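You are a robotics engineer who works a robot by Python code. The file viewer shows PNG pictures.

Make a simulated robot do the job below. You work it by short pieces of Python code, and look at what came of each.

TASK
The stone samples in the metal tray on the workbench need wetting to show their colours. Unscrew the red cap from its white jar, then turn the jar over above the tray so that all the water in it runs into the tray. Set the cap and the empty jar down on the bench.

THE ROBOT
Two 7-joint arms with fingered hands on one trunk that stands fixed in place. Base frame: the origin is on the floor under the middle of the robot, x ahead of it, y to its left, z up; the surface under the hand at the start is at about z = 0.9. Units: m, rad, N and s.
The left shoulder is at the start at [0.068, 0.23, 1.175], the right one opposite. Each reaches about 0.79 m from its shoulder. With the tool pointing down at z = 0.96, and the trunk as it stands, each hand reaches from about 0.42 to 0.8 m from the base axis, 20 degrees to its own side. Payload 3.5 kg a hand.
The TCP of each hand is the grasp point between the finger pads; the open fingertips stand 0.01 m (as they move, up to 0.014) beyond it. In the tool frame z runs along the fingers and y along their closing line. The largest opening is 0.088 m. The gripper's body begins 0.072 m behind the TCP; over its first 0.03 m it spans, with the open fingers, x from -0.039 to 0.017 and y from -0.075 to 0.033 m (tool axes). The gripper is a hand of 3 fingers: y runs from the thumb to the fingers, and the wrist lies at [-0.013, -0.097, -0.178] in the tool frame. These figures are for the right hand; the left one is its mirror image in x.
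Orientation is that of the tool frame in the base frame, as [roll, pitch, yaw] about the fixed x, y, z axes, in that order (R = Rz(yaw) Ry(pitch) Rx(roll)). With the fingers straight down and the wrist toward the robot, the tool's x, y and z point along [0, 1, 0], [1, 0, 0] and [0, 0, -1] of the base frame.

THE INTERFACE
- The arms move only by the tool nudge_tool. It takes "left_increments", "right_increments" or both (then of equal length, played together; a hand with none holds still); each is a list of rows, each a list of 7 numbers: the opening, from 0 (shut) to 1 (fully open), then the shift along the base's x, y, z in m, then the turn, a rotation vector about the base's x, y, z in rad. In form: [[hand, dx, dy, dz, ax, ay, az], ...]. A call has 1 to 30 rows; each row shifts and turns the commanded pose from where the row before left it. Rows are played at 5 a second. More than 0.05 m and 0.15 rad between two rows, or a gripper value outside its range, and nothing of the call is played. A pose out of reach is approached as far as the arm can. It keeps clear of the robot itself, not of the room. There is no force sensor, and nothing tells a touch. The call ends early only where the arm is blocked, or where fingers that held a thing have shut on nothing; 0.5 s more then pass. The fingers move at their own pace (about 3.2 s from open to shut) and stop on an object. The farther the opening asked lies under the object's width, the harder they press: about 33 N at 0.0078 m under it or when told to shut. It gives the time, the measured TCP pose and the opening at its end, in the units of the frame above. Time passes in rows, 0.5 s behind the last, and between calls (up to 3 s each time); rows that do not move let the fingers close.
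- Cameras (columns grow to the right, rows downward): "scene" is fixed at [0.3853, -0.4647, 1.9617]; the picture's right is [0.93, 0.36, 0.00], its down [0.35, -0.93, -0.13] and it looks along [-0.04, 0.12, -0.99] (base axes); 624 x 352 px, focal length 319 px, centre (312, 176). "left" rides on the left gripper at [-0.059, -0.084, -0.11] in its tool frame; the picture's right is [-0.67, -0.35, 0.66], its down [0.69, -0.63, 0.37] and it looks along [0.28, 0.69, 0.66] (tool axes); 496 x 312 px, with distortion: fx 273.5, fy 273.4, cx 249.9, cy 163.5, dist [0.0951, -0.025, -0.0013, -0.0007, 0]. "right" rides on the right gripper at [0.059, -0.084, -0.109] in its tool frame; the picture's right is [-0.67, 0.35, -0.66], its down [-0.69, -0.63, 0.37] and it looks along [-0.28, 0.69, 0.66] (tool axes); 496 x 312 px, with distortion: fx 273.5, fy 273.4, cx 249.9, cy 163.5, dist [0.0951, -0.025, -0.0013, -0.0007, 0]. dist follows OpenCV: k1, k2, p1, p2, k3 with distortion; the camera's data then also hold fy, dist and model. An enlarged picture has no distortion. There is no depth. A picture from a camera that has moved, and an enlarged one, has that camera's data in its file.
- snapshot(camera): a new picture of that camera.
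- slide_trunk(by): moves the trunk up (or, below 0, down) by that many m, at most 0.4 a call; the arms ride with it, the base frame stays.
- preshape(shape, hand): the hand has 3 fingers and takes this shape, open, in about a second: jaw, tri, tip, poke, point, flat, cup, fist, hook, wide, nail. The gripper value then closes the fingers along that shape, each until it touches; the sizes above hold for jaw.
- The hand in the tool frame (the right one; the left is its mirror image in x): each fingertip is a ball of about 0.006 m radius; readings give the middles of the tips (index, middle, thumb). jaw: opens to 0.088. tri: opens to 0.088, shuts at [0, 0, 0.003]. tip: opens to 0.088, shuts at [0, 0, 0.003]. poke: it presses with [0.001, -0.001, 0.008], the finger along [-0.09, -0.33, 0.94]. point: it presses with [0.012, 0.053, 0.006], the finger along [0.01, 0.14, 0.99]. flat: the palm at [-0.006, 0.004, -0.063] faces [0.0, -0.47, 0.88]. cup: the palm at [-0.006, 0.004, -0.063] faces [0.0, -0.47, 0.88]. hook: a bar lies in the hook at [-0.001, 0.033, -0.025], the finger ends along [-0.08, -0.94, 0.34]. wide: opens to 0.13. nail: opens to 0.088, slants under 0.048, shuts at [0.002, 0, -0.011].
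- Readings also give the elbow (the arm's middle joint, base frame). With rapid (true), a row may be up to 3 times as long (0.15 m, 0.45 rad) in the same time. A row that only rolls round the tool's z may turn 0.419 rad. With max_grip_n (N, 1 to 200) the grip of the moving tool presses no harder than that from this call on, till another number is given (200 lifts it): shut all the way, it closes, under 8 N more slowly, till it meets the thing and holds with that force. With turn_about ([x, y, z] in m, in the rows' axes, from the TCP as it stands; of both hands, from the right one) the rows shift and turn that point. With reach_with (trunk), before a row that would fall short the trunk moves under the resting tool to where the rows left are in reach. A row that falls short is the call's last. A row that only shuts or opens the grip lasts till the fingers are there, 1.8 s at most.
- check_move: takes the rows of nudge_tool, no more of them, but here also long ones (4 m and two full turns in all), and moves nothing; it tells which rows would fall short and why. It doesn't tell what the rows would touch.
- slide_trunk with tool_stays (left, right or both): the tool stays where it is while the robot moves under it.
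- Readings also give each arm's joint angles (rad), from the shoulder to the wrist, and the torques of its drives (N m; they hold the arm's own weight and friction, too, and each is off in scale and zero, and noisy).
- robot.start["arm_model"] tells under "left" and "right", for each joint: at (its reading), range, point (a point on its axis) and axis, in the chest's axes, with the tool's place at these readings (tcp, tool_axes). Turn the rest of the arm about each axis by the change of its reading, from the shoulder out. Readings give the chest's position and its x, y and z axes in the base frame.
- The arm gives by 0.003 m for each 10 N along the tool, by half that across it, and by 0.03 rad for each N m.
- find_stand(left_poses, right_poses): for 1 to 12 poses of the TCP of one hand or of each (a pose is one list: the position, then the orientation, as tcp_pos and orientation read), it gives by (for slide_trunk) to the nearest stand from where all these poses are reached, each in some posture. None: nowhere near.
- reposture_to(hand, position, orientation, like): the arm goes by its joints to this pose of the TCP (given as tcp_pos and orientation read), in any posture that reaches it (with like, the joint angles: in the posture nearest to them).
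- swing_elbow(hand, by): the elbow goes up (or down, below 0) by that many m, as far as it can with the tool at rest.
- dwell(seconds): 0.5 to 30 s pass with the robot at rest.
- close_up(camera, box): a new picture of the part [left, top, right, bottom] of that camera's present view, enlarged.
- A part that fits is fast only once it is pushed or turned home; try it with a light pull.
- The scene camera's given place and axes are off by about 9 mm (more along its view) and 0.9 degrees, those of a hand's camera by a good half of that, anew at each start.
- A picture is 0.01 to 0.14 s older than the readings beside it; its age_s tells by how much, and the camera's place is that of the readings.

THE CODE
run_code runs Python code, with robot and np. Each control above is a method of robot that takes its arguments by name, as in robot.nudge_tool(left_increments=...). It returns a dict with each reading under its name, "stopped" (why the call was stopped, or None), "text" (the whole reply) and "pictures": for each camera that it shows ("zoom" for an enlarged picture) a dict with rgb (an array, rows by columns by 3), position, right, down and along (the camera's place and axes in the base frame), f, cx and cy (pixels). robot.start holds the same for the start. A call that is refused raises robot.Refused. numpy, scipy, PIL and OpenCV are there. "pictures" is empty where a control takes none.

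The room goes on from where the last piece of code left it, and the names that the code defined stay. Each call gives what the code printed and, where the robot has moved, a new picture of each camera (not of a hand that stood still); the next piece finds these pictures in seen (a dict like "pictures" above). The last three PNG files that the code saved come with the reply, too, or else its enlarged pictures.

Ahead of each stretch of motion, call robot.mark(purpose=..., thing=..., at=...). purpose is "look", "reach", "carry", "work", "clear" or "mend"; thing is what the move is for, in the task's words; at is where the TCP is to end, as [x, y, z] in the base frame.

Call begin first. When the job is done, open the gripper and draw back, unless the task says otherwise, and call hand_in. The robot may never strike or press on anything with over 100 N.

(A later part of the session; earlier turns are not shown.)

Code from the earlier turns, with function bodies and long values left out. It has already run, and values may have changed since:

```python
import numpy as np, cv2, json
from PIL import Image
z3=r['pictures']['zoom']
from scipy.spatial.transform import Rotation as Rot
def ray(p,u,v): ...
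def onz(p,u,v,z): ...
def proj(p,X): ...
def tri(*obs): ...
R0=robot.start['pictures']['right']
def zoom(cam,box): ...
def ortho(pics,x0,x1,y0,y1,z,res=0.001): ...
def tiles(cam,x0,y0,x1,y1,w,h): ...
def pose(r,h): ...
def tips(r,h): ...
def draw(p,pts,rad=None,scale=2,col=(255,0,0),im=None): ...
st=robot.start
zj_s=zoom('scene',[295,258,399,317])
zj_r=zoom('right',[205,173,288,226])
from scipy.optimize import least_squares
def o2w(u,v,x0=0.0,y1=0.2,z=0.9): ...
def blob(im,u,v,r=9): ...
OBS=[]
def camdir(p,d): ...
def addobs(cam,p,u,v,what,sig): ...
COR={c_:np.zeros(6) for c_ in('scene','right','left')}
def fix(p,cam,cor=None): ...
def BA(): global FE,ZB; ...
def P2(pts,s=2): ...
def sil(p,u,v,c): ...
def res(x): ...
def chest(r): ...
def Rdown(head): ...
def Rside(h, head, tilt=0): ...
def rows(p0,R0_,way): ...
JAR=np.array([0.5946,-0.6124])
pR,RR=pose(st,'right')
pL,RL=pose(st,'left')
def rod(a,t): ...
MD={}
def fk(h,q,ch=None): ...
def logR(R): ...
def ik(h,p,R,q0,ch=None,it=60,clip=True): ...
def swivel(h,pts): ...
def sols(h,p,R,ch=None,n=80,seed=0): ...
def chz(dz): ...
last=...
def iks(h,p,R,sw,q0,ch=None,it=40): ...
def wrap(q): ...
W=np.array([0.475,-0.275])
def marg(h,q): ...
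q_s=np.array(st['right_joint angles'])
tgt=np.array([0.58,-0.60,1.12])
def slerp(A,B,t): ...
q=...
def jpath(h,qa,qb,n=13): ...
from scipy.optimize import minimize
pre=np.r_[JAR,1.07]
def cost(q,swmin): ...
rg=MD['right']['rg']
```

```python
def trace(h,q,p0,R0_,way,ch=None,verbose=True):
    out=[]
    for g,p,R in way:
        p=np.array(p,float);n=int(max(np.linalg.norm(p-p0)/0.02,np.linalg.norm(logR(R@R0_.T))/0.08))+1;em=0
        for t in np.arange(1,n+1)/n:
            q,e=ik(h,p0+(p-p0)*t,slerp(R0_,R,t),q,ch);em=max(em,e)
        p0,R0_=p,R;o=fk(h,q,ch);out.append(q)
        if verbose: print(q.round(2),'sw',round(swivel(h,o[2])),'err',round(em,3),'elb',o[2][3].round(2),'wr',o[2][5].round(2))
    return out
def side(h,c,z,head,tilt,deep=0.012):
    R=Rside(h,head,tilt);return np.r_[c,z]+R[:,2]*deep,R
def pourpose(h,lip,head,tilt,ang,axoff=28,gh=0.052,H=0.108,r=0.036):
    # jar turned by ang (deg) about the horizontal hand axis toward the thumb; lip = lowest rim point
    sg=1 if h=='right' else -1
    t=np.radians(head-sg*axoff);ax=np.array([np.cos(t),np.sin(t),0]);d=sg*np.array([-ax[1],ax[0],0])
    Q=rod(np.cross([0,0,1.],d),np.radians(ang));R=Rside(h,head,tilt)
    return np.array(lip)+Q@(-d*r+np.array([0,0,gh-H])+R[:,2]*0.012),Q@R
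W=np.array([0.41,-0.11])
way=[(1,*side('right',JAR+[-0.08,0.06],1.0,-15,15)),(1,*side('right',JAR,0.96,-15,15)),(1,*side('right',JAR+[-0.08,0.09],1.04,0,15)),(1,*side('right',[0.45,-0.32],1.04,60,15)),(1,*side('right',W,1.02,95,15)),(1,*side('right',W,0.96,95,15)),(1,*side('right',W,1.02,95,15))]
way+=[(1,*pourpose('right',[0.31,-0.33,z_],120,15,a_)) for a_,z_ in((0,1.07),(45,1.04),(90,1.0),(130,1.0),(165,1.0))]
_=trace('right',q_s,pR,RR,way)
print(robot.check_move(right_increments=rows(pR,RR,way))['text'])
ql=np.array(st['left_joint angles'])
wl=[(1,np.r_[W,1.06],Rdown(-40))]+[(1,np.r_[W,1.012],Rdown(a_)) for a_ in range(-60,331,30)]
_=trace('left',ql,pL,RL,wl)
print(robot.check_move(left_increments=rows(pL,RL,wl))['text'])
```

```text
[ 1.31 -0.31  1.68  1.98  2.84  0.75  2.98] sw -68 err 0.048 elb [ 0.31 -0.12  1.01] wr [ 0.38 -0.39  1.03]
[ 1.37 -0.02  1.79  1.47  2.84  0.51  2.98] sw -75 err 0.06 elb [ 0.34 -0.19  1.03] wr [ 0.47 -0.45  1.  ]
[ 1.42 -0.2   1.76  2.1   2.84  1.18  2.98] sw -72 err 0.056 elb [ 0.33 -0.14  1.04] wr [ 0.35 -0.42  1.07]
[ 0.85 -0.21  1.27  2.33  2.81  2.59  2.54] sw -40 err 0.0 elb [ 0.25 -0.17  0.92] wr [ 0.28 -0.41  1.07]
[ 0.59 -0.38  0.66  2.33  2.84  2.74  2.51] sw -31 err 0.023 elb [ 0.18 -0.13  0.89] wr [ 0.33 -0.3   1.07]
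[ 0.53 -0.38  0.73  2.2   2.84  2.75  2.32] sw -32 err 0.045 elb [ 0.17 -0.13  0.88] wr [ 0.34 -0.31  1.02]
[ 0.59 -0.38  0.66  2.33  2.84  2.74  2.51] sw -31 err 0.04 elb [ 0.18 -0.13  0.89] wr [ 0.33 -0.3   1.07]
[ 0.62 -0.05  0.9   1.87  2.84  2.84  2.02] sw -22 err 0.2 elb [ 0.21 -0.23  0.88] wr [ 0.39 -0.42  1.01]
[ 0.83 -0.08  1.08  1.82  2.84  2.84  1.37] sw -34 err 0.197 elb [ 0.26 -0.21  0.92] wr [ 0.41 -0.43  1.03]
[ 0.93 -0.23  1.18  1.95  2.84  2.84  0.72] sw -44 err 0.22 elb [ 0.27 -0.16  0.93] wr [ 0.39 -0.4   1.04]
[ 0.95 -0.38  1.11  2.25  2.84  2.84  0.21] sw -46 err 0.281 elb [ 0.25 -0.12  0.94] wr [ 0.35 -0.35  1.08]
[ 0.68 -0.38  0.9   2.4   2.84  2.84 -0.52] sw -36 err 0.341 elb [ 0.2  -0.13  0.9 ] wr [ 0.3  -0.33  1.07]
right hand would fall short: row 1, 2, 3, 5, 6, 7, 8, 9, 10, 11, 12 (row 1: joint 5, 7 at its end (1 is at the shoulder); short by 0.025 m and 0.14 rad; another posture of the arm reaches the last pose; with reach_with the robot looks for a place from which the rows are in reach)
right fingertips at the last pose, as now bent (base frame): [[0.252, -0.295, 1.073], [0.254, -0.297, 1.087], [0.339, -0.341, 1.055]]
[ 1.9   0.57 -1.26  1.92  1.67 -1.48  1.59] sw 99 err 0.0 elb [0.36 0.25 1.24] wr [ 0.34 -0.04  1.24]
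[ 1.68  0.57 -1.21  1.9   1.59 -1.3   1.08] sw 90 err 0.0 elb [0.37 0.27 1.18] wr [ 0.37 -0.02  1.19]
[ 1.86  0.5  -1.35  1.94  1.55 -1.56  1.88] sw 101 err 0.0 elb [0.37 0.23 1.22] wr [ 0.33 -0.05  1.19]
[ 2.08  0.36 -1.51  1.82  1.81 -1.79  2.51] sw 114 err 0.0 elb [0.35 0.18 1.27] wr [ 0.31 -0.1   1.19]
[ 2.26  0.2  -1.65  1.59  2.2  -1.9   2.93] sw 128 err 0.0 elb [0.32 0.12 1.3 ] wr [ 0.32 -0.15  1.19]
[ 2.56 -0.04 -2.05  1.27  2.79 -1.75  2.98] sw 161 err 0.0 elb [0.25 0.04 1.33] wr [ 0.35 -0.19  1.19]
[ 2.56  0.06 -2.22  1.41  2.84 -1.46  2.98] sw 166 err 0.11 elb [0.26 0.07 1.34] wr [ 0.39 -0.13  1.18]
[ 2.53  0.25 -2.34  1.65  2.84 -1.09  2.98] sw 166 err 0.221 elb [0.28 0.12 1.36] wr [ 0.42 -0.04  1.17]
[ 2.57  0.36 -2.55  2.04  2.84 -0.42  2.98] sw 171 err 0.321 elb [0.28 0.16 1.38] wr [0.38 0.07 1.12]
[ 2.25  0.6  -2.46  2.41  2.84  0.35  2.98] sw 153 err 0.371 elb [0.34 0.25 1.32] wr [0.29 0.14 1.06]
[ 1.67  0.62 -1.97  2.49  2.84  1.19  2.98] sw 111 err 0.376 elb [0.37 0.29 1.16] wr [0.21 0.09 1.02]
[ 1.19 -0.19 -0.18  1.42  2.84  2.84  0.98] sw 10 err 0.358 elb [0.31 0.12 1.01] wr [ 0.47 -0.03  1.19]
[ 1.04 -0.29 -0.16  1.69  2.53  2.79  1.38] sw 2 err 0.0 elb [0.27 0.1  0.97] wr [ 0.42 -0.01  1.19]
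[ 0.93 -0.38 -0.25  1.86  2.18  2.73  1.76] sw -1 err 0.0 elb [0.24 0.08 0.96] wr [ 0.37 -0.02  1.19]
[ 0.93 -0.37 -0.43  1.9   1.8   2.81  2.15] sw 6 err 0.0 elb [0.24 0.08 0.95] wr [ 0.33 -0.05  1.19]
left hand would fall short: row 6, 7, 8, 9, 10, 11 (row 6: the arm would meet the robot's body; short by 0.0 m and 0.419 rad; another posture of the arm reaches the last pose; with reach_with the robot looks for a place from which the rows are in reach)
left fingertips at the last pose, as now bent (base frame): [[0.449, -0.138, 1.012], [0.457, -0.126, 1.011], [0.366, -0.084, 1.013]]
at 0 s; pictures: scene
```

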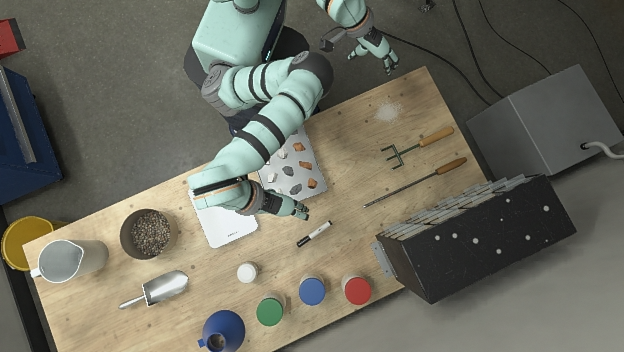

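```python
def branches(h,p,R,sw,ch=None):
    out={};rs=np.random.RandomState(1)
    for k in range(14):
        q0=np.r_[0.8,0.7,-0.3,1.6,rs.uniform(-3,3),(1 if k%2 else -1)*1.3,rs.uniform(-3,3)]
        q,e=iks(h,p,R,sw,q0,ch,it=60);q=wrap(q)
        if e<3e-4 and q[3]>0 and q[1]<1.9: out[int(np.sign(q[5]))]=q
        if len(out)==2:break
    return out
def show(h,name,p,R,sw,ch=None):
    B=branches(h,p,R,sw,ch)
    if not B: print(name,'none');return
    q=list(B.values())[0];o=fk(h,q,ch)
    print(name,'sw',sw,q[:4].round(2),'neg',B[-1][4:].round(2) if -1 in B else None,'pos',B[1][4:].round(2) if 1 in B else None,'elb',o[2][3].round(2),'wr',o[2][5].round(2))
print('PLAN A right')
WA=np.array([0.41,-0.13])
for sw in(45,):
    show('right','jar',*side('right',JAR,0.96,-15,15),sw)
    for hd in(40,70,100): show('right','W%d'%hd,*side('right',WA,0.96,hd,15),sw)
    for hd in(90,120):
        for a_,z_ in((0,1.07),(45,1.04),(90,1.0),(130,1.0),(165,1.0)): show('right','pour %d %d'%(hd,a_),*pourpose('right',[0.31,-0.33,z_],hd,15,a_),sw)
print('PLAN B left')
WB=np.array([0.475,-0.275])
for sw in(60,):
    for hd in(-60,-80,-100): show('left','W%d'%hd,*side('left',WB,0.96,hd,10),sw)
    for hd in(-100,-120):
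        for a_,z_ in((0,1.07),(45,1.04),(90,1.0),(130,1.0),(165,1.0)): show('left','pour %d %d'%(hd,a_),*pourpose('left',[0.31,-0.33,z_],hd,10,a_),sw)
```

```text
PLAN A right
jar sw 45 [0.46 0.79 0.05 1.4 ] neg [-0.1  -1.15  2.89] pos [ 2.42  1.16 -0.88] elb [ 0.18 -0.44  0.95] wr [ 0.46 -0.47  0.99]
W40 sw 45 [ 0.31  0.73 -0.86  2.51] neg [-0.15 -1.64  3.04] pos [ 2.01  1.64 -1.09] elb [ 0.13 -0.42  0.91] wr [ 0.22 -0.16  0.99]
W70 sw 45 [ 0.01  0.7  -0.31  2.44] neg [ 0.49 -0.73  1.94] pos [-3.03  0.73 -1.58] elb [ 0.05 -0.43  0.91] wr [ 0.26 -0.25  0.99]
W100 sw 45 [ 0.15  0.69 -0.11  2.15] neg [ 1.81 -0.94  0.88] pos [-1.83  0.94 -2.76] elb [ 0.09 -0.43  0.91] wr [ 0.34 -0.31  0.99]
pour 90 0 sw 45 [-0.19  0.69  0.67  2.08] neg [ 2.44 -1.49  0.87] pos [-1.56  1.49 -3.13] elb [-0.01 -0.45  0.93] wr [ 0.24 -0.51  1.05]
pour 90 45 sw 45 [-0.17  0.7   0.64  2.03] neg [ 2.47 -1.27 -0.03] pos [-1.37  1.27  2.4 ] elb [-0.01 -0.45  0.93] wr [ 0.25 -0.52  1.04]
pour 90 90 sw 45 [-0.2   0.65  0.64  2.05] neg [ 2.69 -1.24 -0.95] pos [-1.14  1.24  1.5 ] elb [-0.02 -0.44  0.92] wr [ 0.24 -0.51  1.02]
pour 90 130 sw 45 [-0.25  0.63  0.68  2.14] neg [ 2.89 -1.35 -1.62] pos [-1.01  1.35  0.75] elb [-0.03 -0.43  0.92] wr [ 0.22 -0.5   1.03]
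pour 90 165 sw 45 [-0.3   0.57  0.69  2.19] neg [ 3.01 -1.56 -2.15] pos [-1.05  1.57  0.07] elb [-0.05 -0.42  0.92] wr [ 0.2  -0.49  1.03]
pour 120 0 sw 45 [0.1  0.83 0.44 1.78] neg [ 2.88 -2.    0.91] pos [-1.58  2.    2.73] elb [ 0.08 -0.47  0.95] wr [ 0.34 -0.52  1.05]
pour 120 45 sw 45 [0.13 0.83 0.41 1.74] neg [ 2.89 -1.77  0.02] pos [-1.35  1.77  2.06] elb [ 0.08 -0.47  0.95] wr [ 0.35 -0.52  1.04]
pour 120 90 sw 45 [0.09 0.8  0.42 1.75] neg [ 3.08 -1.78 -0.79] pos [-1.16  1.78  1.25] elb [ 0.07 -0.47  0.94] wr [ 0.34 -0.52  1.02]
pour 120 130 sw 45 [0.03 0.79 0.48 1.82] neg [-2.97 -1.92 -1.36] pos [-1.07  1.92  0.54] elb [ 0.05 -0.47  0.94] wr [ 0.32 -0.52  1.03]
pour 120 165 sw 45 [-0.03  0.76  0.52  1.87] neg [-2.77 -2.17 -1.8 ] pos [-1.15  2.17 -0.18] elb [ 0.04 -0.46  0.94] wr [ 0.3  -0.53  1.03]
PLAN B left
W-60 sw 60 [ 1.2  -0.17 -1.29  1.27] neg [-0.05 -1.45 -2.89] pos [ 2.25  1.45 -0.58] elb [0.29 0.11 0.99] wr [ 0.3  -0.18  0.98]
W-80 sw 60 [ 1.16  0.01 -1.24  1.39] neg [-0.15 -0.93  3.1 ] pos [ 2.5   0.93 -0.54] elb [0.31 0.16 0.98] wr [ 0.35 -0.13  0.98]
W-100 sw 60 [ 1.15  0.09 -1.15  1.32] neg [ 0.02 -0.35  2.58] pos [ 2.99  0.35 -0.74] elb [0.32 0.18 0.99] wr [ 0.4  -0.09  0.98]
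pour -100 0 sw 60 [ 1.2  -0.02 -1.26  1.65] neg [ 0.07 -0.89  2.85] pos [ 2.74  0.89 -0.76] elb [0.31 0.15 0.99] wr [ 0.27 -0.14  1.03]
pour -100 45 sw 60 [ 1.2   0.01 -1.23  1.63] neg [-0.17 -0.82  2.23] pos [ 2.54  0.82 -1.34] elb [0.32 0.16 1.  ] wr [ 0.29 -0.13  1.03]
pour -100 90 sw 60 [ 1.2   0.   -1.25  1.63] neg [-0.43 -0.73  1.62] pos [ 2.33  0.73 -1.9 ] elb [0.31 0.15 0.99] wr [ 0.29 -0.13  1.03]
pour -100 130 sw 60 [ 1.22 -0.04 -1.25  1.68] neg [-0.45 -0.66  0.9 ] pos [ 2.36  0.66 -2.59] elb [0.31 0.14 1.  ] wr [ 0.26 -0.14  1.04]
pour -100 165 sw 60 [ 1.23 -0.08 -1.28  1.7 ] neg [-0.37 -0.61  0.2 ] pos [2.46 0.61 3.03] elb [0.31 0.13 1.  ] wr [ 0.24 -0.15  1.04]
pour -120 0 sw 60 [ 1.23  0.   -1.17  1.47] neg [ 0.64 -0.36  2.01] pos [-2.68  0.36 -1.31] elb [0.32 0.15 1.01] wr [ 0.34 -0.13  1.03]
pour -120 45 sw 60 [ 1.25 -0.   -1.14  1.39] neg [ 0.21 -0.19  1.58] pos [-3.03  0.19 -1.66] elb [0.32 0.15 1.01] wr [ 0.36 -0.14  1.03]
pour -120 90 sw 60 [ 1.24 -0.   -1.16  1.41] neg [-1.11 -0.09  2.07] pos [ 1.98  0.09 -1.12] elb [0.32 0.15 1.01] wr [ 0.36 -0.13  1.03]
pour -120 130 sw 60 [ 1.25  0.01 -1.16  1.52] neg [-1.52 -0.05  1.78] pos [ 1.58  0.05 -1.38] elb [0.32 0.15 1.01] wr [ 0.33 -0.13  1.04]
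pour -120 165 sw 60 [ 1.23  0.   -1.19  1.61] neg [ 1.65 -0.02 -2.02] pos [-1.57  0.02  1.17] elb [0.32 0.15 1.  ] wr [ 0.3  -0.13  1.04]
at 0 s; pictures: none, as the robot has not moved
```

```python
def eul(R): return [float(v) for v in Rot.from_matrix(R).as_euler('xyz')]
def pl(p,R): return [float(v) for v in p]+eul(R)
print(robot.find_stand(right_poses=[pl(*side('right',JAR,0.96,-15,15)),pl(*side('right',WA,0.96,70,15)),pl(*pourpose('right',[0.31,-0.33,1.0],70,15,160))],left_poses=[pl(np.r_[WA,1.012],Rdown(a_)) for a_ in(-170,-60,30)])['text'])
for dz,off,z,hd,tl,sw in((0,[-0.10,0.08],1.08,-15,20,30),(0,[-0.08,0.06],1.08,-15,20,30),(0.08,[-0.08,0.06],1.08,-15,20,30),(0.08,[-0.08,0.06],1.08,-15,35,30),(0.08,[-0.08,0.06],1.08,-15,20,0),(0.08,[-0.1,0.08],1.04,-10,15,20)):
    p,R=side('right',JAR+off,z,hd,tl);B=branches('right',p,R,sw,chz(dz));q=B[-1]
    O,P,dev,L,ang=jpath('right',q_s,q)
    print(dz,off,z,hd,tl,sw,q.round(2),'dev',dev.max().round(3),'L',L.round(2),'ang',round(ang,2),'wall',((1.317-(P[:,0]-P[:,1]))/1.414).min().round(3))
for o in O: print(o[0]+[0,0,dz],o[2][3]+[0,0,dz],o[1][:,2])
```

```text
by: None
0 [-0.1, 0.08] 1.08 -15 20 30 [ 0.39  0.67  0.33  2.11  0.32 -1.87  2.63] dev 0.298 L 1.28 ang 5.71 wall 0.19
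0 [-0.08, 0.06] 1.08 -15 20 30 [ 0.43  0.69  0.33  1.99  0.3  -1.77  2.59] dev 0.296 L 1.29 ang 5.68 wall 0.164
0.08 [-0.08, 0.06] 1.08 -15 20 30 [ 0.3   0.59  0.29  1.93  0.08 -1.53  2.61] dev 0.267 L 1.3 ang 5.68 wall 0.155
0.08 [-0.08, 0.06] 1.08 -15 35 30 [ 0.4   0.65  0.3   1.9   0.37 -1.87  2.53] dev 0.287 L 1.37 ang 5.89 wall 0.15
0.08 [-0.08, 0.06] 1.08 -15 20 0 [ 0.47  0.2   0.59  1.94 -0.13 -1.3   2.09] dev 0.223 L 1.13 ang 5.32 wall 0.152
0.08 [-0.1, 0.08] 1.04 -10 15 20 [ 0.18  0.36  0.38  1.99 -0.13 -1.18  2.43] dev 0.226 L 1.19 ang 5.48 wall 0.18
[ 0.3274 -0.4557  1.3605] [ 0.2921 -0.202   1.4558] [ 0.0009 -0.001  -1.    ]
[ 0.2615 -0.4946  1.321 ] [ 0.3264 -0.214   1.4115] [-0.4295 -0.1001 -0.8975]
[ 0.1916 -0.5206  1.3257] [ 0.3521 -0.2277  1.362 ] [-0.7774 -0.1228 -0.6169]
[ 0.1406 -0.5301  1.3686] [ 0.3682 -0.2427  1.309 ] [-0.9715 -0.0763 -0.2246]
[ 0.1261 -0.5239  1.4337] [ 0.3742 -0.2586  1.2539] [-0.9803  0.0176  0.1968]
[ 0.1561 -0.5069  1.4991] [ 0.3698 -0.2748  1.1987] [-0.8123  0.1299  0.5686]
[ 0.2271 -0.4859  1.5422] [ 0.3552 -0.2908  1.1451] [-0.5066  0.2322  0.8304]
[ 0.3246 -0.4684  1.5457] [ 0.3306 -0.3061  1.0948] [-0.1206  0.3005  0.9461]
[ 0.4272 -0.4602  1.5014] [ 0.2969 -0.3201  1.0495] [0.281  0.3185 0.9053]
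[ 0.5116 -0.4646  1.4122] [ 0.2551 -0.3323  1.0108] [0.6349 0.2774 0.7211]
[ 0.5585 -0.4811  1.2913] [ 0.2064 -0.3422  0.9798] [0.8863 0.1765 0.4283]
[ 0.5567 -0.5062  1.1589] [ 0.1524 -0.3496  0.9578] [0.9965 0.0231 0.0799]
[ 0.506  -0.5344  1.0369] [ 0.0949 -0.354   0.9456] [ 0.9512 -0.1678 -0.2588]
at 0 s; pictures: scene
```

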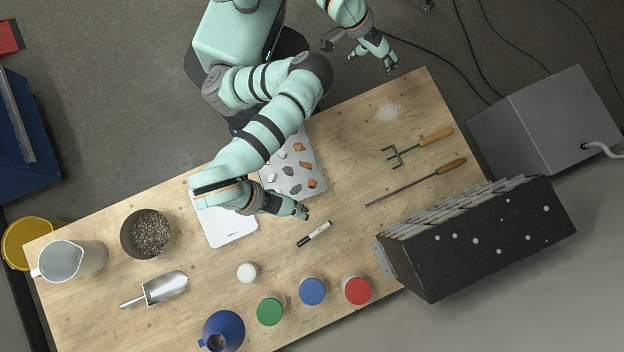

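```python
def chk(h,p0,R0_,way):
    r=robot.check_move(**{h+'_increments':rows(p0,R0_,way)});return r['text'].split('\n')[0][:230]
for dz in(0.08,0.12,0.16):
  for W in([0.475,-0.275],[0.44,-0.22]):
    for h0 in(-60,-90):
        way=[(1,np.r_[JAR,1.07],Rdown(-40)),(1,np.r_[JAR,1.012],Rdown(-40)),(1,np.r_[JAR+[-0.02,0.04],1.012],Rdown(-40)),(1,np.r_[W,1.07-dz],Rdown(h0)),(1,np.r_[W,1.012-dz],Rdown(h0))]
        way+=[(1,np.r_[W,1.012-dz],Rdown(h0+15*i)) for i in range(1,21)]
        print(dz,W,h0,chk('right',pR,RR,way))
_=trace('right',q_s,pR,RR,way)
dz=0.12
for hd in(-80,-100):
    wl=[(1,*side('left',[0.42,-0.12],1.0-dz,hd,10)),(1,*side('left',W,0.96-dz,hd,10))]+[(1,*pourpose('left',[0.31,-0.33,z_-dz],-105,10,a_)) for a_,z_ in((0,1.07),(45,1.04),(90,1.0),(130,1.0),(165,1.0))]
    print(chk('left',pL,RL,wl));_=trace('left',ql,pL,RL,wl)
```

```text
0.08 [0.475, -0.275] -60 right hand would fall short: row 14, 15, 16, 17, 18, 19, 20, 21, 22, 23, 24, 25 (row 14: joint 5, 6 at its end (1 is at the shoulder); short by 0.001 m and 0.105 rad; another posture of the arm reaches the last pose; with reach_wi
0.08 [0.475, -0.275] -90 right hand would fall short: row 4, 5, 16, 17, 18, 19, 20, 21, 22, 23, 24, 25 (row 4: the arm would meet the robot's body; short by 0.021 m and 0.052 rad; another posture of the arm reaches the last pose; with reach_with the robot
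0.08 [0.44, -0.22] -60 right hand would fall short: row 4, 5, 6, 14, 15, 16, 17, 18, 19, 20, 21, 22, 23, 24, 25 (row 4: the arm would meet the robot's body; short by 0.064 m and 0.052 rad; another posture of the arm reaches the last pose; with reach_wit
0.08 [0.44, -0.22] -90 right hand would fall short: row 4, 5, 6, 7, 8, 9, 16, 17, 18, 19, 20, 21, 22, 23, 24, 25 (row 4: the arm would meet the robot's body; short by 0.088 m and 0.192 rad; another posture of the arm reaches the last pose; with reach_wi
0.12 [0.475, -0.275] -60 right hand would fall short: row 15, 16, 17, 18, 19, 20, 21, 22, 23, 24, 25 (row 15: joint 5, 6 at its end (1 is at the shoulder); short by 0.002 m and 0.157 rad; another posture of the arm reaches the last pose; with reach_with t
0.12 [0.475, -0.275] -90 right hand would fall short: row 4, 5, 17, 18, 19, 20, 21, 22, 23, 24, 25 (row 4: the arm would meet the robot's body; short by 0.016 m and 0.035 rad; another posture of the arm reaches the last pose; with reach_with the robot loo
0.12 [0.44, -0.22] -60 right hand would fall short: row 4, 5, 15, 16, 17, 18, 19, 20, 21, 22, 23, 24, 25 (row 4: the arm would meet the robot's body; short by 0.041 m and 0.035 rad; another posture of the arm reaches the last pose; with reach_with the r
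0.12 [0.44, -0.22] -90 right hand would fall short: row 4, 5, 6, 7, 17, 18, 19, 20, 21, 22, 23, 24, 25 (row 4: the arm would meet the robot's body; short by 0.08 m and 0.175 rad; another posture of the arm reaches the last pose; with reach_with the robo
0.16 [0.475, -0.275] -60 right hand would fall short: row 16, 17, 18, 19, 20, 21, 22, 23, 24, 25 (row 16: joint 5, 6 at its end (1 is at the shoulder); short by 0.001 m and 0.227 rad; another posture of the arm reaches the last pose; with reach_with the r
0.16 [0.475, -0.275] -90 right hand would fall short: row 4, 18, 19, 20, 21, 22, 23, 24, 25 (row 4: the arm would meet the robot's body; short by 0.003 m and 0.0 rad; another posture of the arm reaches the last pose; with reach_with the robot looks for a 
0.16 [0.44, -0.22] -60 right hand would fall short: row 4, 16, 17, 18, 19, 20, 21, 22, 23, 24, 25 (row 4: the arm would meet the robot's body; short by 0.009 m and 0.0 rad; another posture of the arm reaches the last pose; with reach_with the robot look
0.16 [0.44, -0.22] -90 right hand would fall short: row 4, 5, 6, 18, 19, 20, 21, 22, 23, 24, 25 (row 4: the arm would meet the robot's body; short by 0.071 m and 0.157 rad; another posture of the arm reaches the last pose; with reach_with the robot look
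[1.35 0.65 0.94 0.94 2.06 1.84 2.38] sw -30 err 0.0 elb [ 0.34 -0.37  1.11] wr [ 0.51 -0.56  1.25]
[1.25 0.57 1.   1.   2.13 1.74 2.42] sw -30 err 0.0 elb [ 0.34 -0.36  1.07] wr [ 0.51 -0.56  1.19]
[1.17 0.44 0.96 1.29 2.04 1.94 2.31] sw -28 err 0.0 elb [ 0.33 -0.33  1.04] wr [ 0.49 -0.52  1.19]
[ 0.68 -0.38  0.16  1.9   0.59  2.84  2.84] sw -22 err 0.065 elb [ 0.2  -0.11  0.91] wr [ 0.43 -0.13  1.09]
[ 0.56 -0.34  0.08  1.86  0.72  2.84  2.98] sw -19 err 0.009 elb [ 0.18 -0.13  0.89] wr [ 0.43 -0.12  1.04]
[ 0.47 -0.19 -0.09  1.95  0.94  2.84  2.91] sw -9 err 0.003 elb [ 0.17 -0.17  0.87] wr [ 0.4  -0.13  1.03]
[ 0.42 -0.02 -0.2   2.05  1.18  2.84  2.83] sw 2 err 0.0 elb [ 0.16 -0.22  0.86] wr [ 0.38 -0.14  1.03]
[ 0.42  0.23 -0.32  2.15  1.54  2.83  2.89] sw 19 err 0.0 elb [ 0.17 -0.29  0.87] wr [ 0.36 -0.16  1.03]
[ 0.36  0.26 -0.27  2.21  1.97  2.48  2.98] sw 19 err 0.0 elb [ 0.15 -0.3   0.86] wr [ 0.35 -0.18  1.03]
[ 0.31  0.28 -0.19  2.25  2.28  2.26  2.9 ] sw 19 err 0.0 elb [ 0.14 -0.31  0.86] wr [ 0.34 -0.21  1.03]
[ 0.28  0.3  -0.11  2.26  2.57  2.11  2.75] sw 19 err 0.0 elb [ 0.13 -0.32  0.86] wr [ 0.34 -0.23  1.03]
[ 0.27  0.33 -0.03  2.23  2.84  2.02  2.56] sw 20 err 0.0 elb [ 0.13 -0.33  0.86] wr [ 0.35 -0.26  1.03]
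[0.31 0.15 0.16 2.18 2.84 2.18 2.02] sw 7 err 0.0 elb [ 0.13 -0.28  0.85] wr [ 0.36 -0.28  1.03]
[0.37 0.1  0.26 2.1  2.84 2.36 1.62] sw 3 err 0.0 elb [ 0.15 -0.27  0.86] wr [ 0.38 -0.3   1.03]
[0.43 0.13 0.3  2.   2.84 2.53 1.28] sw 3 err 0.0 elb [ 0.17 -0.28  0.87] wr [ 0.4  -0.31  1.03]
[0.48 0.2  0.28 1.89 2.84 2.7  0.98] sw 6 err 0.0 elb [ 0.19 -0.29  0.88] wr [ 0.43 -0.32  1.03]
[0.53 0.27 0.21 1.78 2.84 2.84 0.69] sw 11 err 0.002 elb [ 0.2  -0.31  0.89] wr [ 0.45 -0.32  1.03]
[0.58 0.3  0.13 1.66 2.84 2.84 0.47] sw 14 err 0.03 elb [ 0.22 -0.31  0.9 ] wr [ 0.48 -0.3   1.02]
[0.64 0.32 0.03 1.53 2.84 2.84 0.25] sw 18 err 0.055 elb [ 0.23 -0.31  0.91] wr [ 0.5  -0.28  1.  ]
[ 0.71  0.36 -0.09  1.39  2.84  2.84  0.01] sw 24 err 0.076 elb [ 0.25 -0.32  0.92] wr [ 0.53 -0.26  0.99]
[ 0.81  0.39 -0.22  1.22  2.84  2.84 -0.25] sw 30 err 0.092 elb [ 0.28 -0.31  0.94] wr [ 0.55 -0.24  0.98]
[ 1.42  0.27 -0.61  0.05  2.84  2.84 -1.08] sw -128 err 0.098 elb [ 0.37 -0.22  1.09] wr [ 0.64 -0.24  1.  ]
[ 1.45  0.23 -0.92  0.05  2.84  2.84 -1.46] sw -111 err 0.135 elb [ 0.36 -0.2   1.08] wr [ 0.64 -0.21  1.  ]
[ 1.52  0.18 -1.7   0.05  2.84  2.84 -2.32] sw -67 err 0.304 elb [ 0.36 -0.18  1.08] wr [ 0.64 -0.17  1.02]
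[ 1.53  0.14 -1.66  0.05  2.84  2.84 -2.36] sw -70 err 0.311 elb [ 0.36 -0.17  1.08] wr [ 0.64 -0.14  1.02]
every row is in reach
[ 0.68  0.4  -1.2   1.86 -0.44 -0.81  2.98] sw 49 err 0.0 elb [0.23 0.31 0.9 ] wr [0.29 0.03 0.9 ]
[ 0.67  0.02 -1.12  1.37 -0.69 -0.62  2.98] sw 34 err 0.0 elb [0.21 0.2  0.89] wr [ 0.31 -0.07  0.86]
[ 0.96 -0.07 -1.32  1.36 -0.38 -0.45  2.85] sw 51 err 0.0 elb [0.26 0.15 0.94] wr [ 0.29 -0.13  0.91]
[ 1.06 -0.04 -1.38  1.32 -0.82 -0.52  2.67] sw 60 err 0.0 elb [0.29 0.15 0.96] wr [ 0.31 -0.13  0.91]
[ 1.2  -0.03 -1.54  1.32 -1.05 -0.71  2.37] sw 74 err 0.0 elb [0.31 0.15 0.99] wr [ 0.3  -0.13  0.91]
[ 1.36 -0.04 -1.67  1.42 -0.98 -0.84  1.82] sw 86 err 0.0 elb [0.32 0.13 1.02] wr [ 0.28 -0.14  0.92]
[ 1.5  -0.1  -1.81  1.45 -0.88 -0.93  1.32] sw 97 err 0.0 elb [0.33 0.1  1.06] wr [ 0.25 -0.14  0.92]
every row is in reach
[ 0.75  0.5  -1.14  1.77 -0.24 -0.25  2.59] sw 58 err 0.0 elb [0.25 0.33 0.93] wr [0.35 0.06 0.9 ]
[ 0.77  0.11 -1.09  1.3  -0.39 -0.11  2.52] sw 44 err 0.0 elb [0.25 0.22 0.91] wr [ 0.37 -0.04  0.86]
[ 0.86 -0.1  -1.22  1.36 -0.26 -0.4   2.56] sw 42 err 0.0 elb [0.24 0.15 0.92] wr [ 0.29 -0.13  0.91]
[ 0.9  -0.08 -1.22  1.32 -0.81 -0.36  2.35] sw 45 err 0.0 elb [0.26 0.15 0.93] wr [ 0.31 -0.13  0.91]
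[ 0.99 -0.06 -1.33  1.32 -1.27 -0.46  2.19] sw 54 err 0.0 elb [0.27 0.15 0.94] wr [ 0.3  -0.13  0.91]
[ 1.13 -0.04 -1.46  1.42 -1.21 -0.56  1.62] sw 65 err 0.0 elb [0.3  0.15 0.97] wr [ 0.28 -0.14  0.92]
[ 1.26 -0.07 -1.61  1.45 -1.11 -0.64  1.09] sw 76 err 0.0 elb [0.31 0.13 1.  ] wr [ 0.25 -0.14  0.92]
at 0 s; pictures: scene
```

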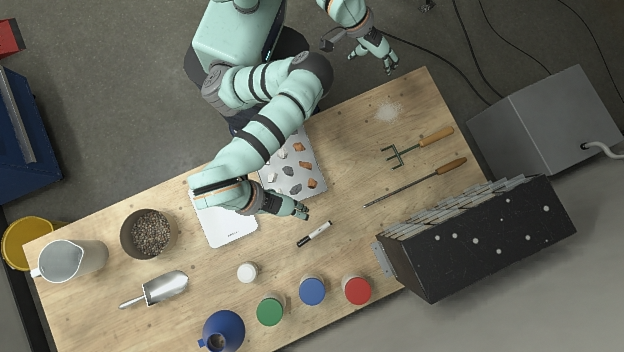

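```python
from scipy.interpolate import CubicSpline,PchipInterpolator
CMD={'right':[1.0,pR.copy(),RR.copy()],'left':[1.0,pL.copy(),RL.copy()]}
def ease(n,a=0.3):
    t=(np.arange(n)+0.5)/n;v=np.minimum(1,np.minimum(t,1-t)/a);v=np.sin(v*np.pi/2);return np.cumsum(v)/v.sum()
def path(h,way,n,start=None,a=0.3):
    g0,p0,R0_=CMD[h] if start is None else start
    Wp=[(g0,np.array(p0),R0_)]+[(g,np.array(p,float),R) for g,p,R in way]
    d=[max(np.linalg.norm(B[1]-A[1]),np.linalg.norm(logR(B[2]@A[2].T))/3,1e-4) for A,B in zip(Wp,Wp[1:])]
    s=np.r_[0,np.cumsum(d)]/sum(d);f=PchipInterpolator(s,np.array([w[1] for w in Wp]));out=[]
    for u in ease(n,a):
        u=min(u,1.0);i=min(np.searchsorted(s,u,side='right')-1,len(d)-1);t=(u-s[i])/(s[i+1]-s[i])
        out.append((float(np.clip(Wp[i][0]+(Wp[i+1][0]-Wp[i][0])*t,0,1)),f(u),slerp(Wp[i][2],Wp[i+1][2],t)))
    return out
def mk(**ways): return {h+'_increments':rows(CMD[h][1],CMD[h][2],w) for h,w in ways.items()}
def test(**ways):
    kw=mk(**ways)
    for k,v in kw.items():
        v=np.array(v);print(k,len(v),'max step',np.linalg.norm(v[:,1:4],axis=1).max().round(4),np.linalg.norm(v[:,4:],axis=1).max().round(3))
    t=robot.check_move(**kw)['text'];t='\n'.join(l for l in t.split('\n') if 'fingertips' not in l);print(t);return 'every row is in reach' in t
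def rep(r,hs=('left','right')):
    global last;last=r
    print('t',r['clock'],'stopped',r['stopped'],'chest',r['chest position'],r['chest axes'][0])
    for h in hs:
        p,R=pose(r,h);print(h,'p',p,'dp',(p-CMD[h][1]).round(4),'dR',logR(R@CMD[h][2].T).round(3),'w',r[h+'_width'],'\n  q',r[h+'_joint angles'],'elbow',r[h+'_elbow'],'\n  tq',r[h+'_joint torques'],'\n  tips',r[h+'_fingertips'])
def run(opts={},**ways):
    r=robot.nudge_tool(**mk(**ways),**opts)
    for h,w in ways.items(): CMD[h]=[w[-1][0],np.array(w[-1][1],float),w[-1][2]]
    rep(r,tuple(ways))
    if r['stopped'] or 'short' in r['text']: print(r['text'])
    return r
w=path('right',[(1,np.r_[JAR+[-0.05,0.03],1.115],Rdown(-32)),(1,np.r_[JAR,1.055],Rdown(-40))],13)
if test(right=w):
    robot.mark(purpose='reach',thing='red cap of the white jar',at=[float(JAR[0]),float(JAR[1]),1.012])
    r1=run(right=w)
```

```text
right_increments 13 max step 0.038 0.07
every row is in reach
t 3.8 stopped None chest [0.017, -0.0022, 1.1464] [0.9896, 0.0002, -0.1435]
right p [ 0.5938 -0.6115  1.0578] dp [-0.0008  0.0009  0.0028] dR [0.    0.    0.001] w 0.0877 
  q [1.436, 0.571, 1.173, 0.965, 1.892, 1.719, 2.316] elbow [0.3557, -0.3446, 1.1219] 
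  tq [13.94, 6.08, -2.76, 2.7, 0.1, -0.13, 0.02] 
  tips [[0.0048, 0.0494, 0.0022], [-0.0089, 0.0498, 0.0032], [0.0007, -0.0499, 0.0012]]
at 4 s; pictures: scene, right
```

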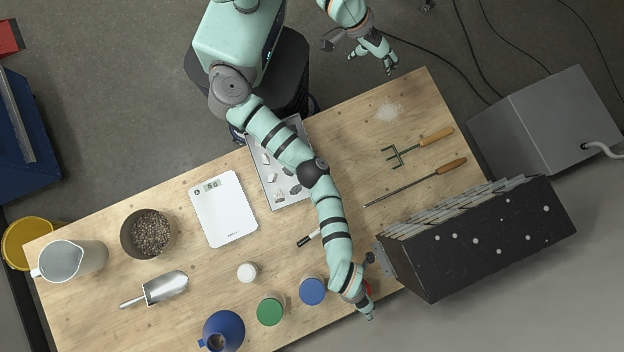

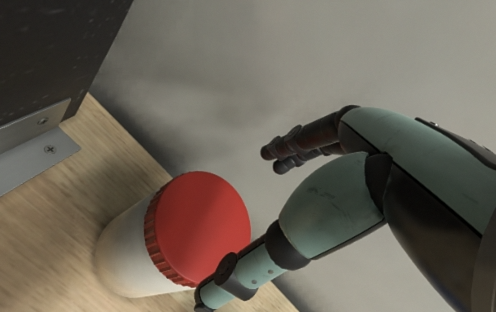

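```python
R1=seen['right'];S1=seen['scene']
def circ(c,z,r,n=48): 
    t=np.linspace(0,2*np.pi,n,endpoint=False);return np.stack([c[0]+r*np.cos(t),c[1]+r*np.sin(t),np.full(n,z)],1)
za=zoom('right',[70,165,300,310]);zb=zoom('right',[0,85,160,186]);zc=zoom('right',[235,125,318,177])
zaf=fix(za,'right')
im=draw(zaf,np.vstack([circ(JAR,1.0168,0.0376),circ(JAR,1.0034,0.038),circ(JAR,0.9088,0.0386)]),scale=3,col=(0,255,0))
Image.fromarray(im).save('a.png')
Image.fromarray(np.vstack([draw(fix(zb,'right'),[[0,0,0]]),draw(zc,tips(r1,'right'),0.006,im=draw(fix(zc,'right'),tips(r1,'right'),0.006,col=(0,255,0)))])).save('b.png')
zd=zoom('scene',[310,268,414,327]);ze=zoom('scene',[190,105,390,218])
Image.fromarray(np.vstack([draw(fix(zd,'scene'),tips(r1,'right'),0.006),draw(ze,[[0,0,0]])])).save('c.png')
```

```text
at 4 s; pictures: a.png, b.png, c.png
```

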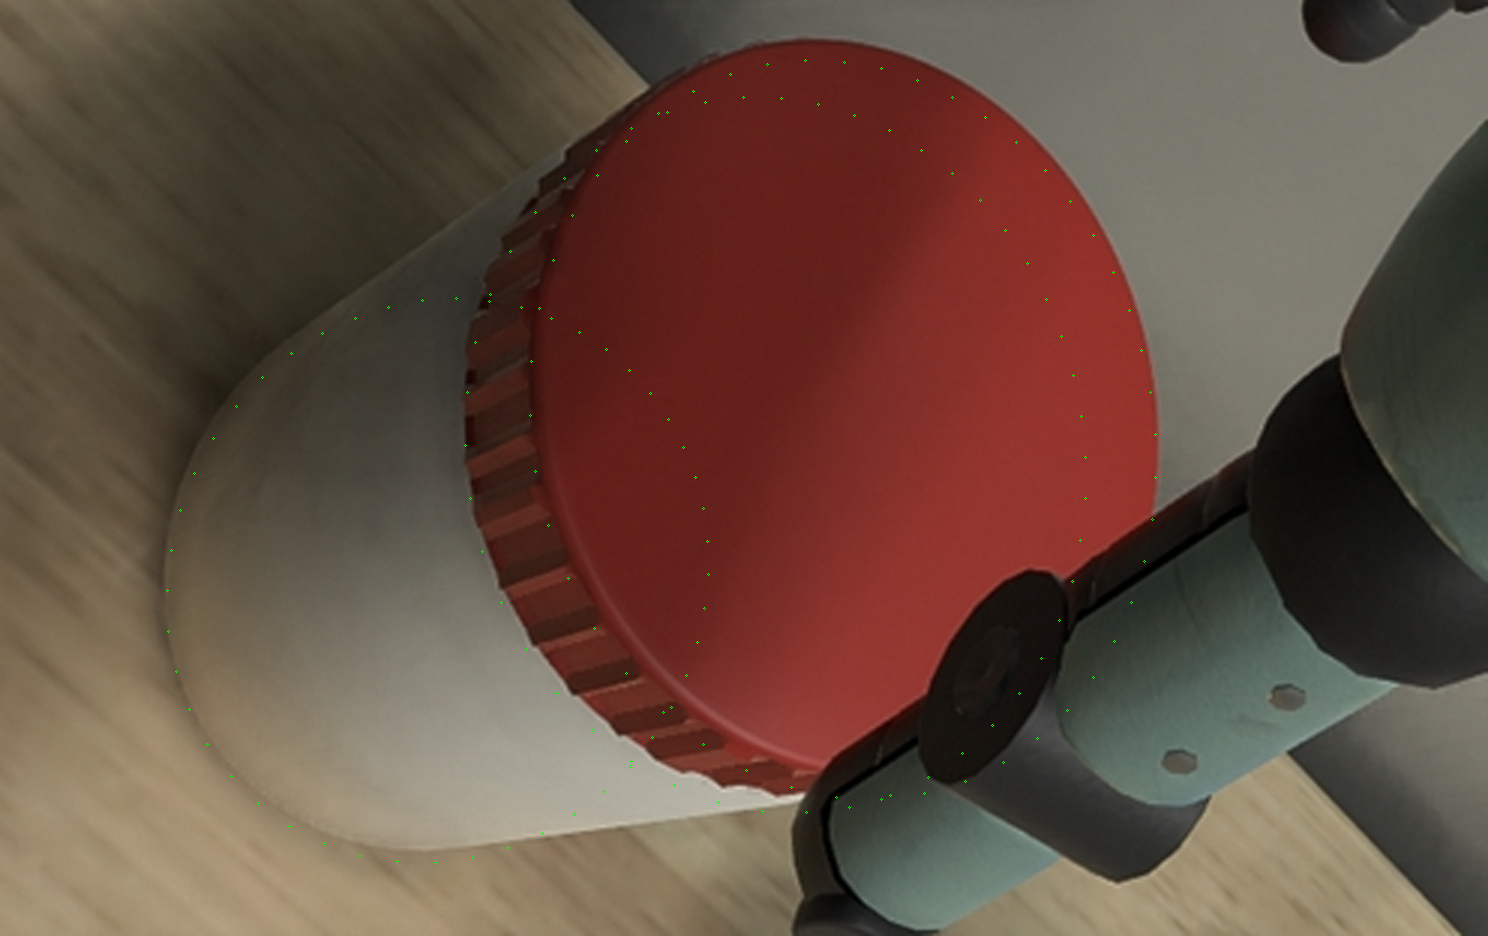

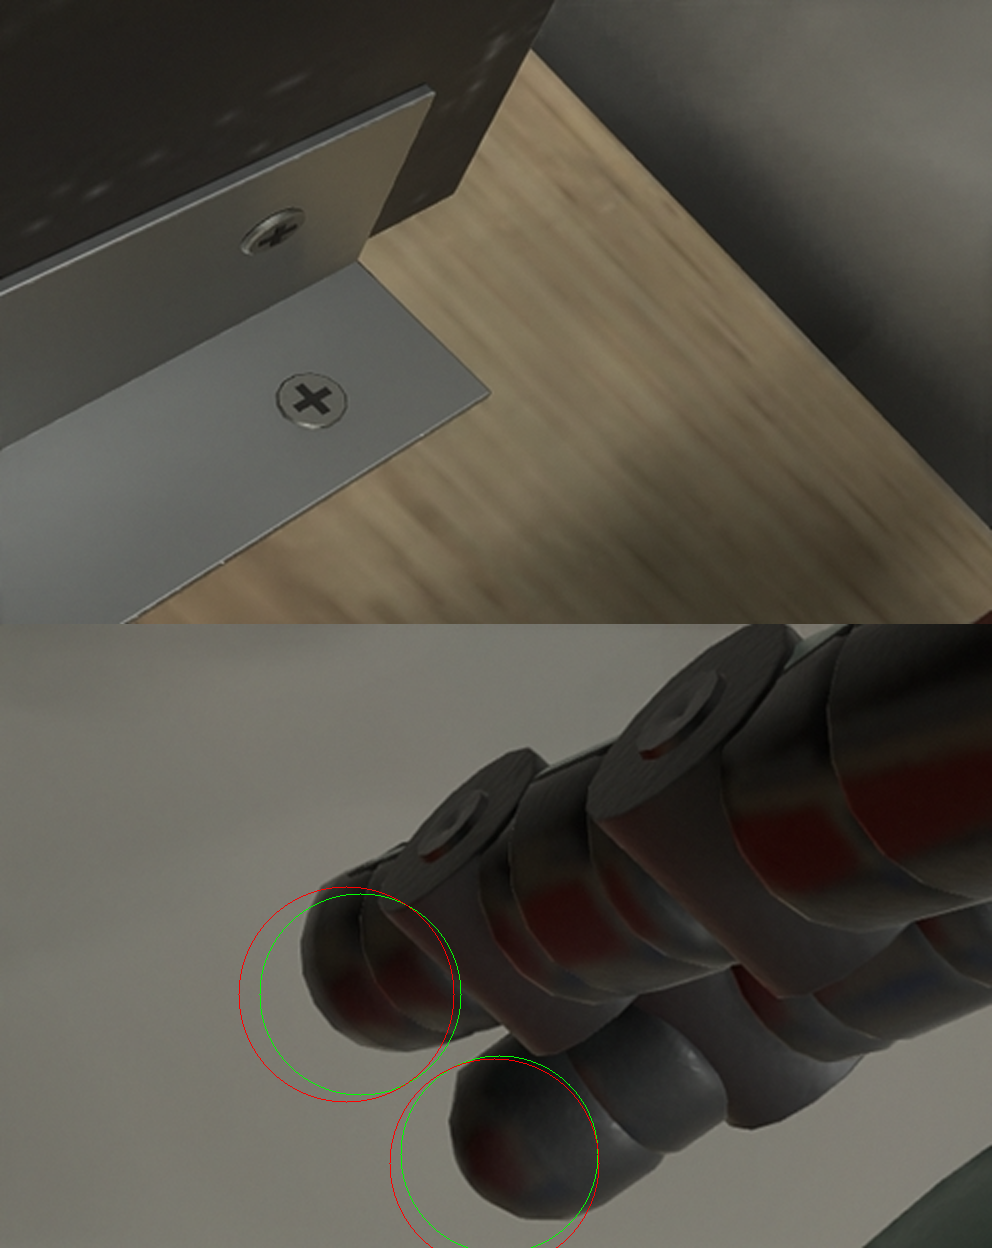

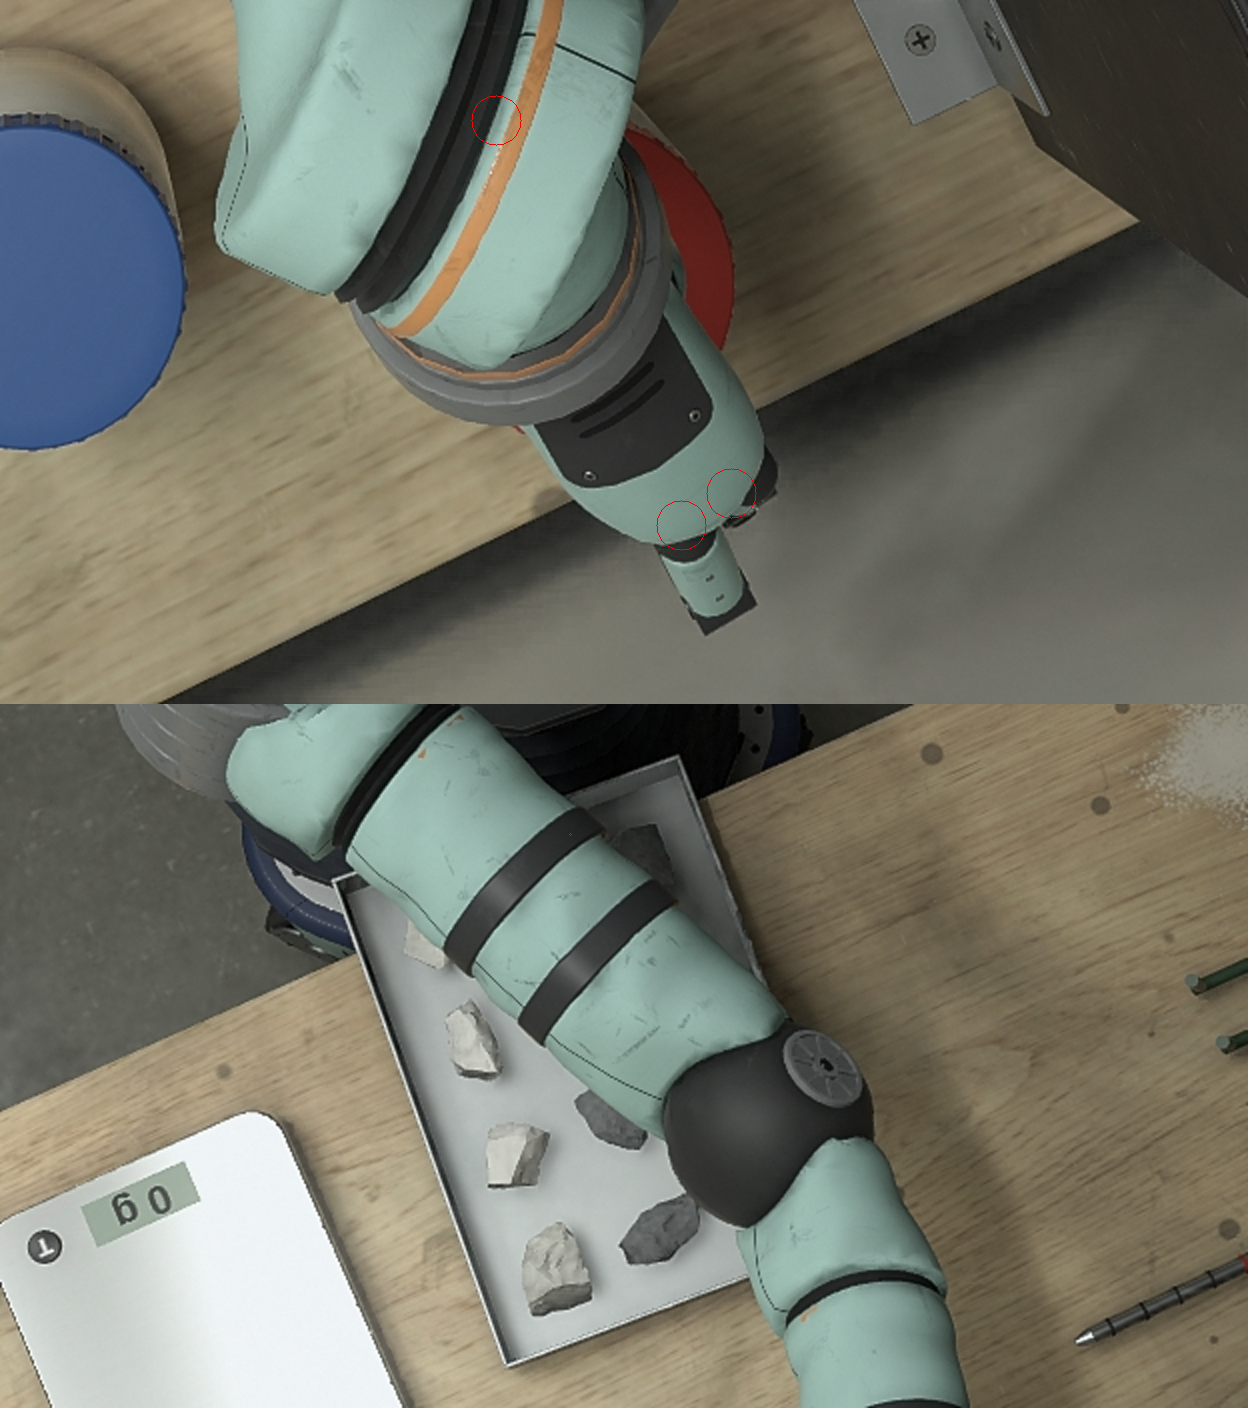

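```python
PTS3={'scr':[('right',zb,311/2,400/2),('right',z3,185,36),('scene',zj_s,1099/2,159/2)],
'bc':[('right',zb,490/2,393/2),('right',z3,204,50),('scene',zj_s,1093/2,244/2)],
'tc':[('scene',zt_right,1067/2,204/2),('right',R0,71.5,185)]}
JD=[('scene',zj_s,'top',P2([(603,400),(912,400),(757,238),(760,561),(648,287),(868,513)])),('scene',zj_s,'base',P2([(556,305),(697,161),(600,200)])),
('right',zj_r,'top',P2([(622,61),(511,201),(827,326),(715,480),(760,146)])),('right',zj_r,'capb',P2([(453,246),(500,396),(580,476),(660,501)])),('right',zj_r,'base',P2([(133,396),(180,539),(155,296),(260,609)])),
('right',za,'top',P2([(815,39),(1158,440),(1070,182),(950,76),(1135,305),(531,380),(565,545),(670,705),(800,768),(600,148)],3)),('right',za,'capb',P2([(465,440),(499,588),(572,692),(680,771),(503,238)],3)),('right',za,'base',P2([(166,580),(190,455),(222,752),(340,836),(420,849)],3))]
JS=[('right',zj_r,P2([(300,205),(420,147),(450,587),(600,533)])),('right',za,P2([(350,293),(500,193),(600,829),(750,807)],3))]
def BA2():
    global ZB,FE,JM
    names=sorted({o[3] for o in OBS if isinstance(o[3],str)});n3=sorted(PTS3);ci=dict(scene=0,right=6,left=12)
    x0=np.concatenate([COR['scene'],COR['right'],COR['left'],[ZB],[0.5946,-0.6124,1.0168,1.0034,0.0376,0.0386,0.9088]]+[FE[n][:2] for n in names]+[tri(*[(fix(p,c_),u,v) for c_,p,u,v in PTS3[n]])[0] for n in n3])
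    sg=np.array([.006,.006,.012]+[.0095]*3+([.003,.003,.007]+[.0055]*3)*2);o3=26+2*len(names)
    def res(x):
        FX=lambda p,cam:fix(p,cam,x[ci[cam]:ci[cam]+6])
        r=[x[:18]/sg,[(x[18]-0.9)/0.02,(x[25]-x[18]-0.002)/0.002]]
        for cam,p,dc,w,s in OBS:
            q=FX(p,cam);X=np.r_[x[26+2*names.index(w):28+2*names.index(w)],x[18]] if isinstance(w,str) else w
            r.append((camdir(q,X-q['position'])-dc)/s)
        for i,n in enumerate(n3):
            X=x[o3+3*i:o3+3*i+3]
            for cam,p,u,v in PTS3[n]:
                o,d=ray(FX(p,cam),u,v);r.append(np.cross(X-o,d)/0.0007)
        c=x[19:21];zt,zc_,rc,rb,zb_=x[21:26]
        for cam,p,k,pts in JD:
            z,rr=dict(top=(zt,rc),capb=(zc_,rc+0.0005),base=(zb_,rb))[k];q=FX(p,cam)
            r.append([(np.linalg.norm(onz(q,u,v,z)[:2]-c)-rr)/0.0008 for u,v in pts])
        for cam,p,pts in JS:
            q=FX(p,cam);r.append([(sil(q,u,v,c)-rb)/0.0008 for u,v in pts])
        return np.concatenate(r)
    s=least_squares(res,x0,loss='soft_l1',f_scale=2.0,x_scale=0.01)
    for c_ in ci: COR[c_]=s.x[ci[c_]:ci[c_]+6]
    ZB=s.x[18];FE={n:np.r_[s.x[26+2*i:28+2*i],ZB] for i,n in enumerate(names)};JM=s.x[19:26]
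    sd=np.sqrt(np.diag(np.linalg.inv(s.jac.T@s.jac)))
    print('cost',s.cost,'ZB',ZB,'+-',sd[18]);print(COR);print('jar',JM,'sd',sd[19:26],'max res',np.abs(s.fun).max())
BA2()
zef=fix(ze,'scene')
TRAY=np.array([onz(zef,u/2,(v-704)/2,ZB+0.029) for u,v in((679,757),(332,881),(508,1366))]+[onz(fix(zt_right,'scene'),1067/2,204/2,ZB+0.029)])
print(TRAY,TRAY.mean(0))
print(tips(r1,'right'))
```

```text
cost 9.330217025512672 ZB 0.906838512634315 +- 0.003467827300744183
{'scene': array([ 0.0045, -0.0017, -0.0141,  0.0035,  0.0101,  0.0122]), 'right': array([ 0.0001,  0.0019, -0.0111,  0.0037, -0.0025, -0.001 ]), 'left': array([ 0.0004,  0.0001, -0.0012, -0.001 , -0.0011, -0.0038])}
jar [ 0.5955 -0.6132  1.0178  1.0039  0.0377  0.0387  0.9095] sd [0.0014 0.0013 0.0031 0.0032 0.0002 0.0003 0.0033] max res 1.5815657463400636
[[ 0.2362 -0.1473  0.9358]
 [ 0.0854 -0.2762  0.9358]
 [ 0.2668 -0.4855  0.9358]
 [ 0.4165 -0.3576  0.9358]] [ 0.2512 -0.3167  0.9358]
[[ 0.6348 -0.6395  1.0556]
 [ 0.6263 -0.6503  1.0546]
 [ 0.556  -0.5789  1.0566]]
at 4 s; pictures: none, as the robot has not moved
```

```python
JAR=JM[:2].copy()
p,R=pose(r1,'right');CMD['right'][1]=p.copy()
tg=np.r_[JAR,1.0115]+0.001*Rdown(-40)[:,0]
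w=path('right',[(1,tg,Rdown(-40))],5)
if test(right=w): r2=run(right=w)
za2=zoom('right',[130,110,400,280])
im=draw(fix(za2,'right'),np.vstack([circ(JAR,JM[2],JM[4]),circ(JAR,JM[3],JM[4])]),scale=3,col=(0,255,0));draw(fix(za2,'right'),tips(r2,'right'),0.006,scale=3,im=im)
Image.fromarray(im).save('a.png')
```

```text
right_increments 5 max step 0.0116 0.0
every row is in reach
t 5.3 stopped None chest [0.0171, -0.0023, 1.1464] [0.9896, 0.0002, -0.1436]
right p [ 0.5956 -0.6123  1.0107] dp [-0.0005  0.0002 -0.0008] dR [0.    0.    0.001] w 0.0877 
  q [1.363, 0.522, 1.223, 0.99, 1.957, 1.627, 2.346] elbow [0.3478, -0.338, 1.1] 
  tq [13.16, 5.78, -2.79, 3.11, 0.16, -0.12, -0.08] 
  tips [[0.0048, 0.0494, 0.0022], [-0.0089, 0.0498, 0.0032], [0.0007, -0.0499, 0.0012]]
at 5 s; pictures: scene, right, a.png
```

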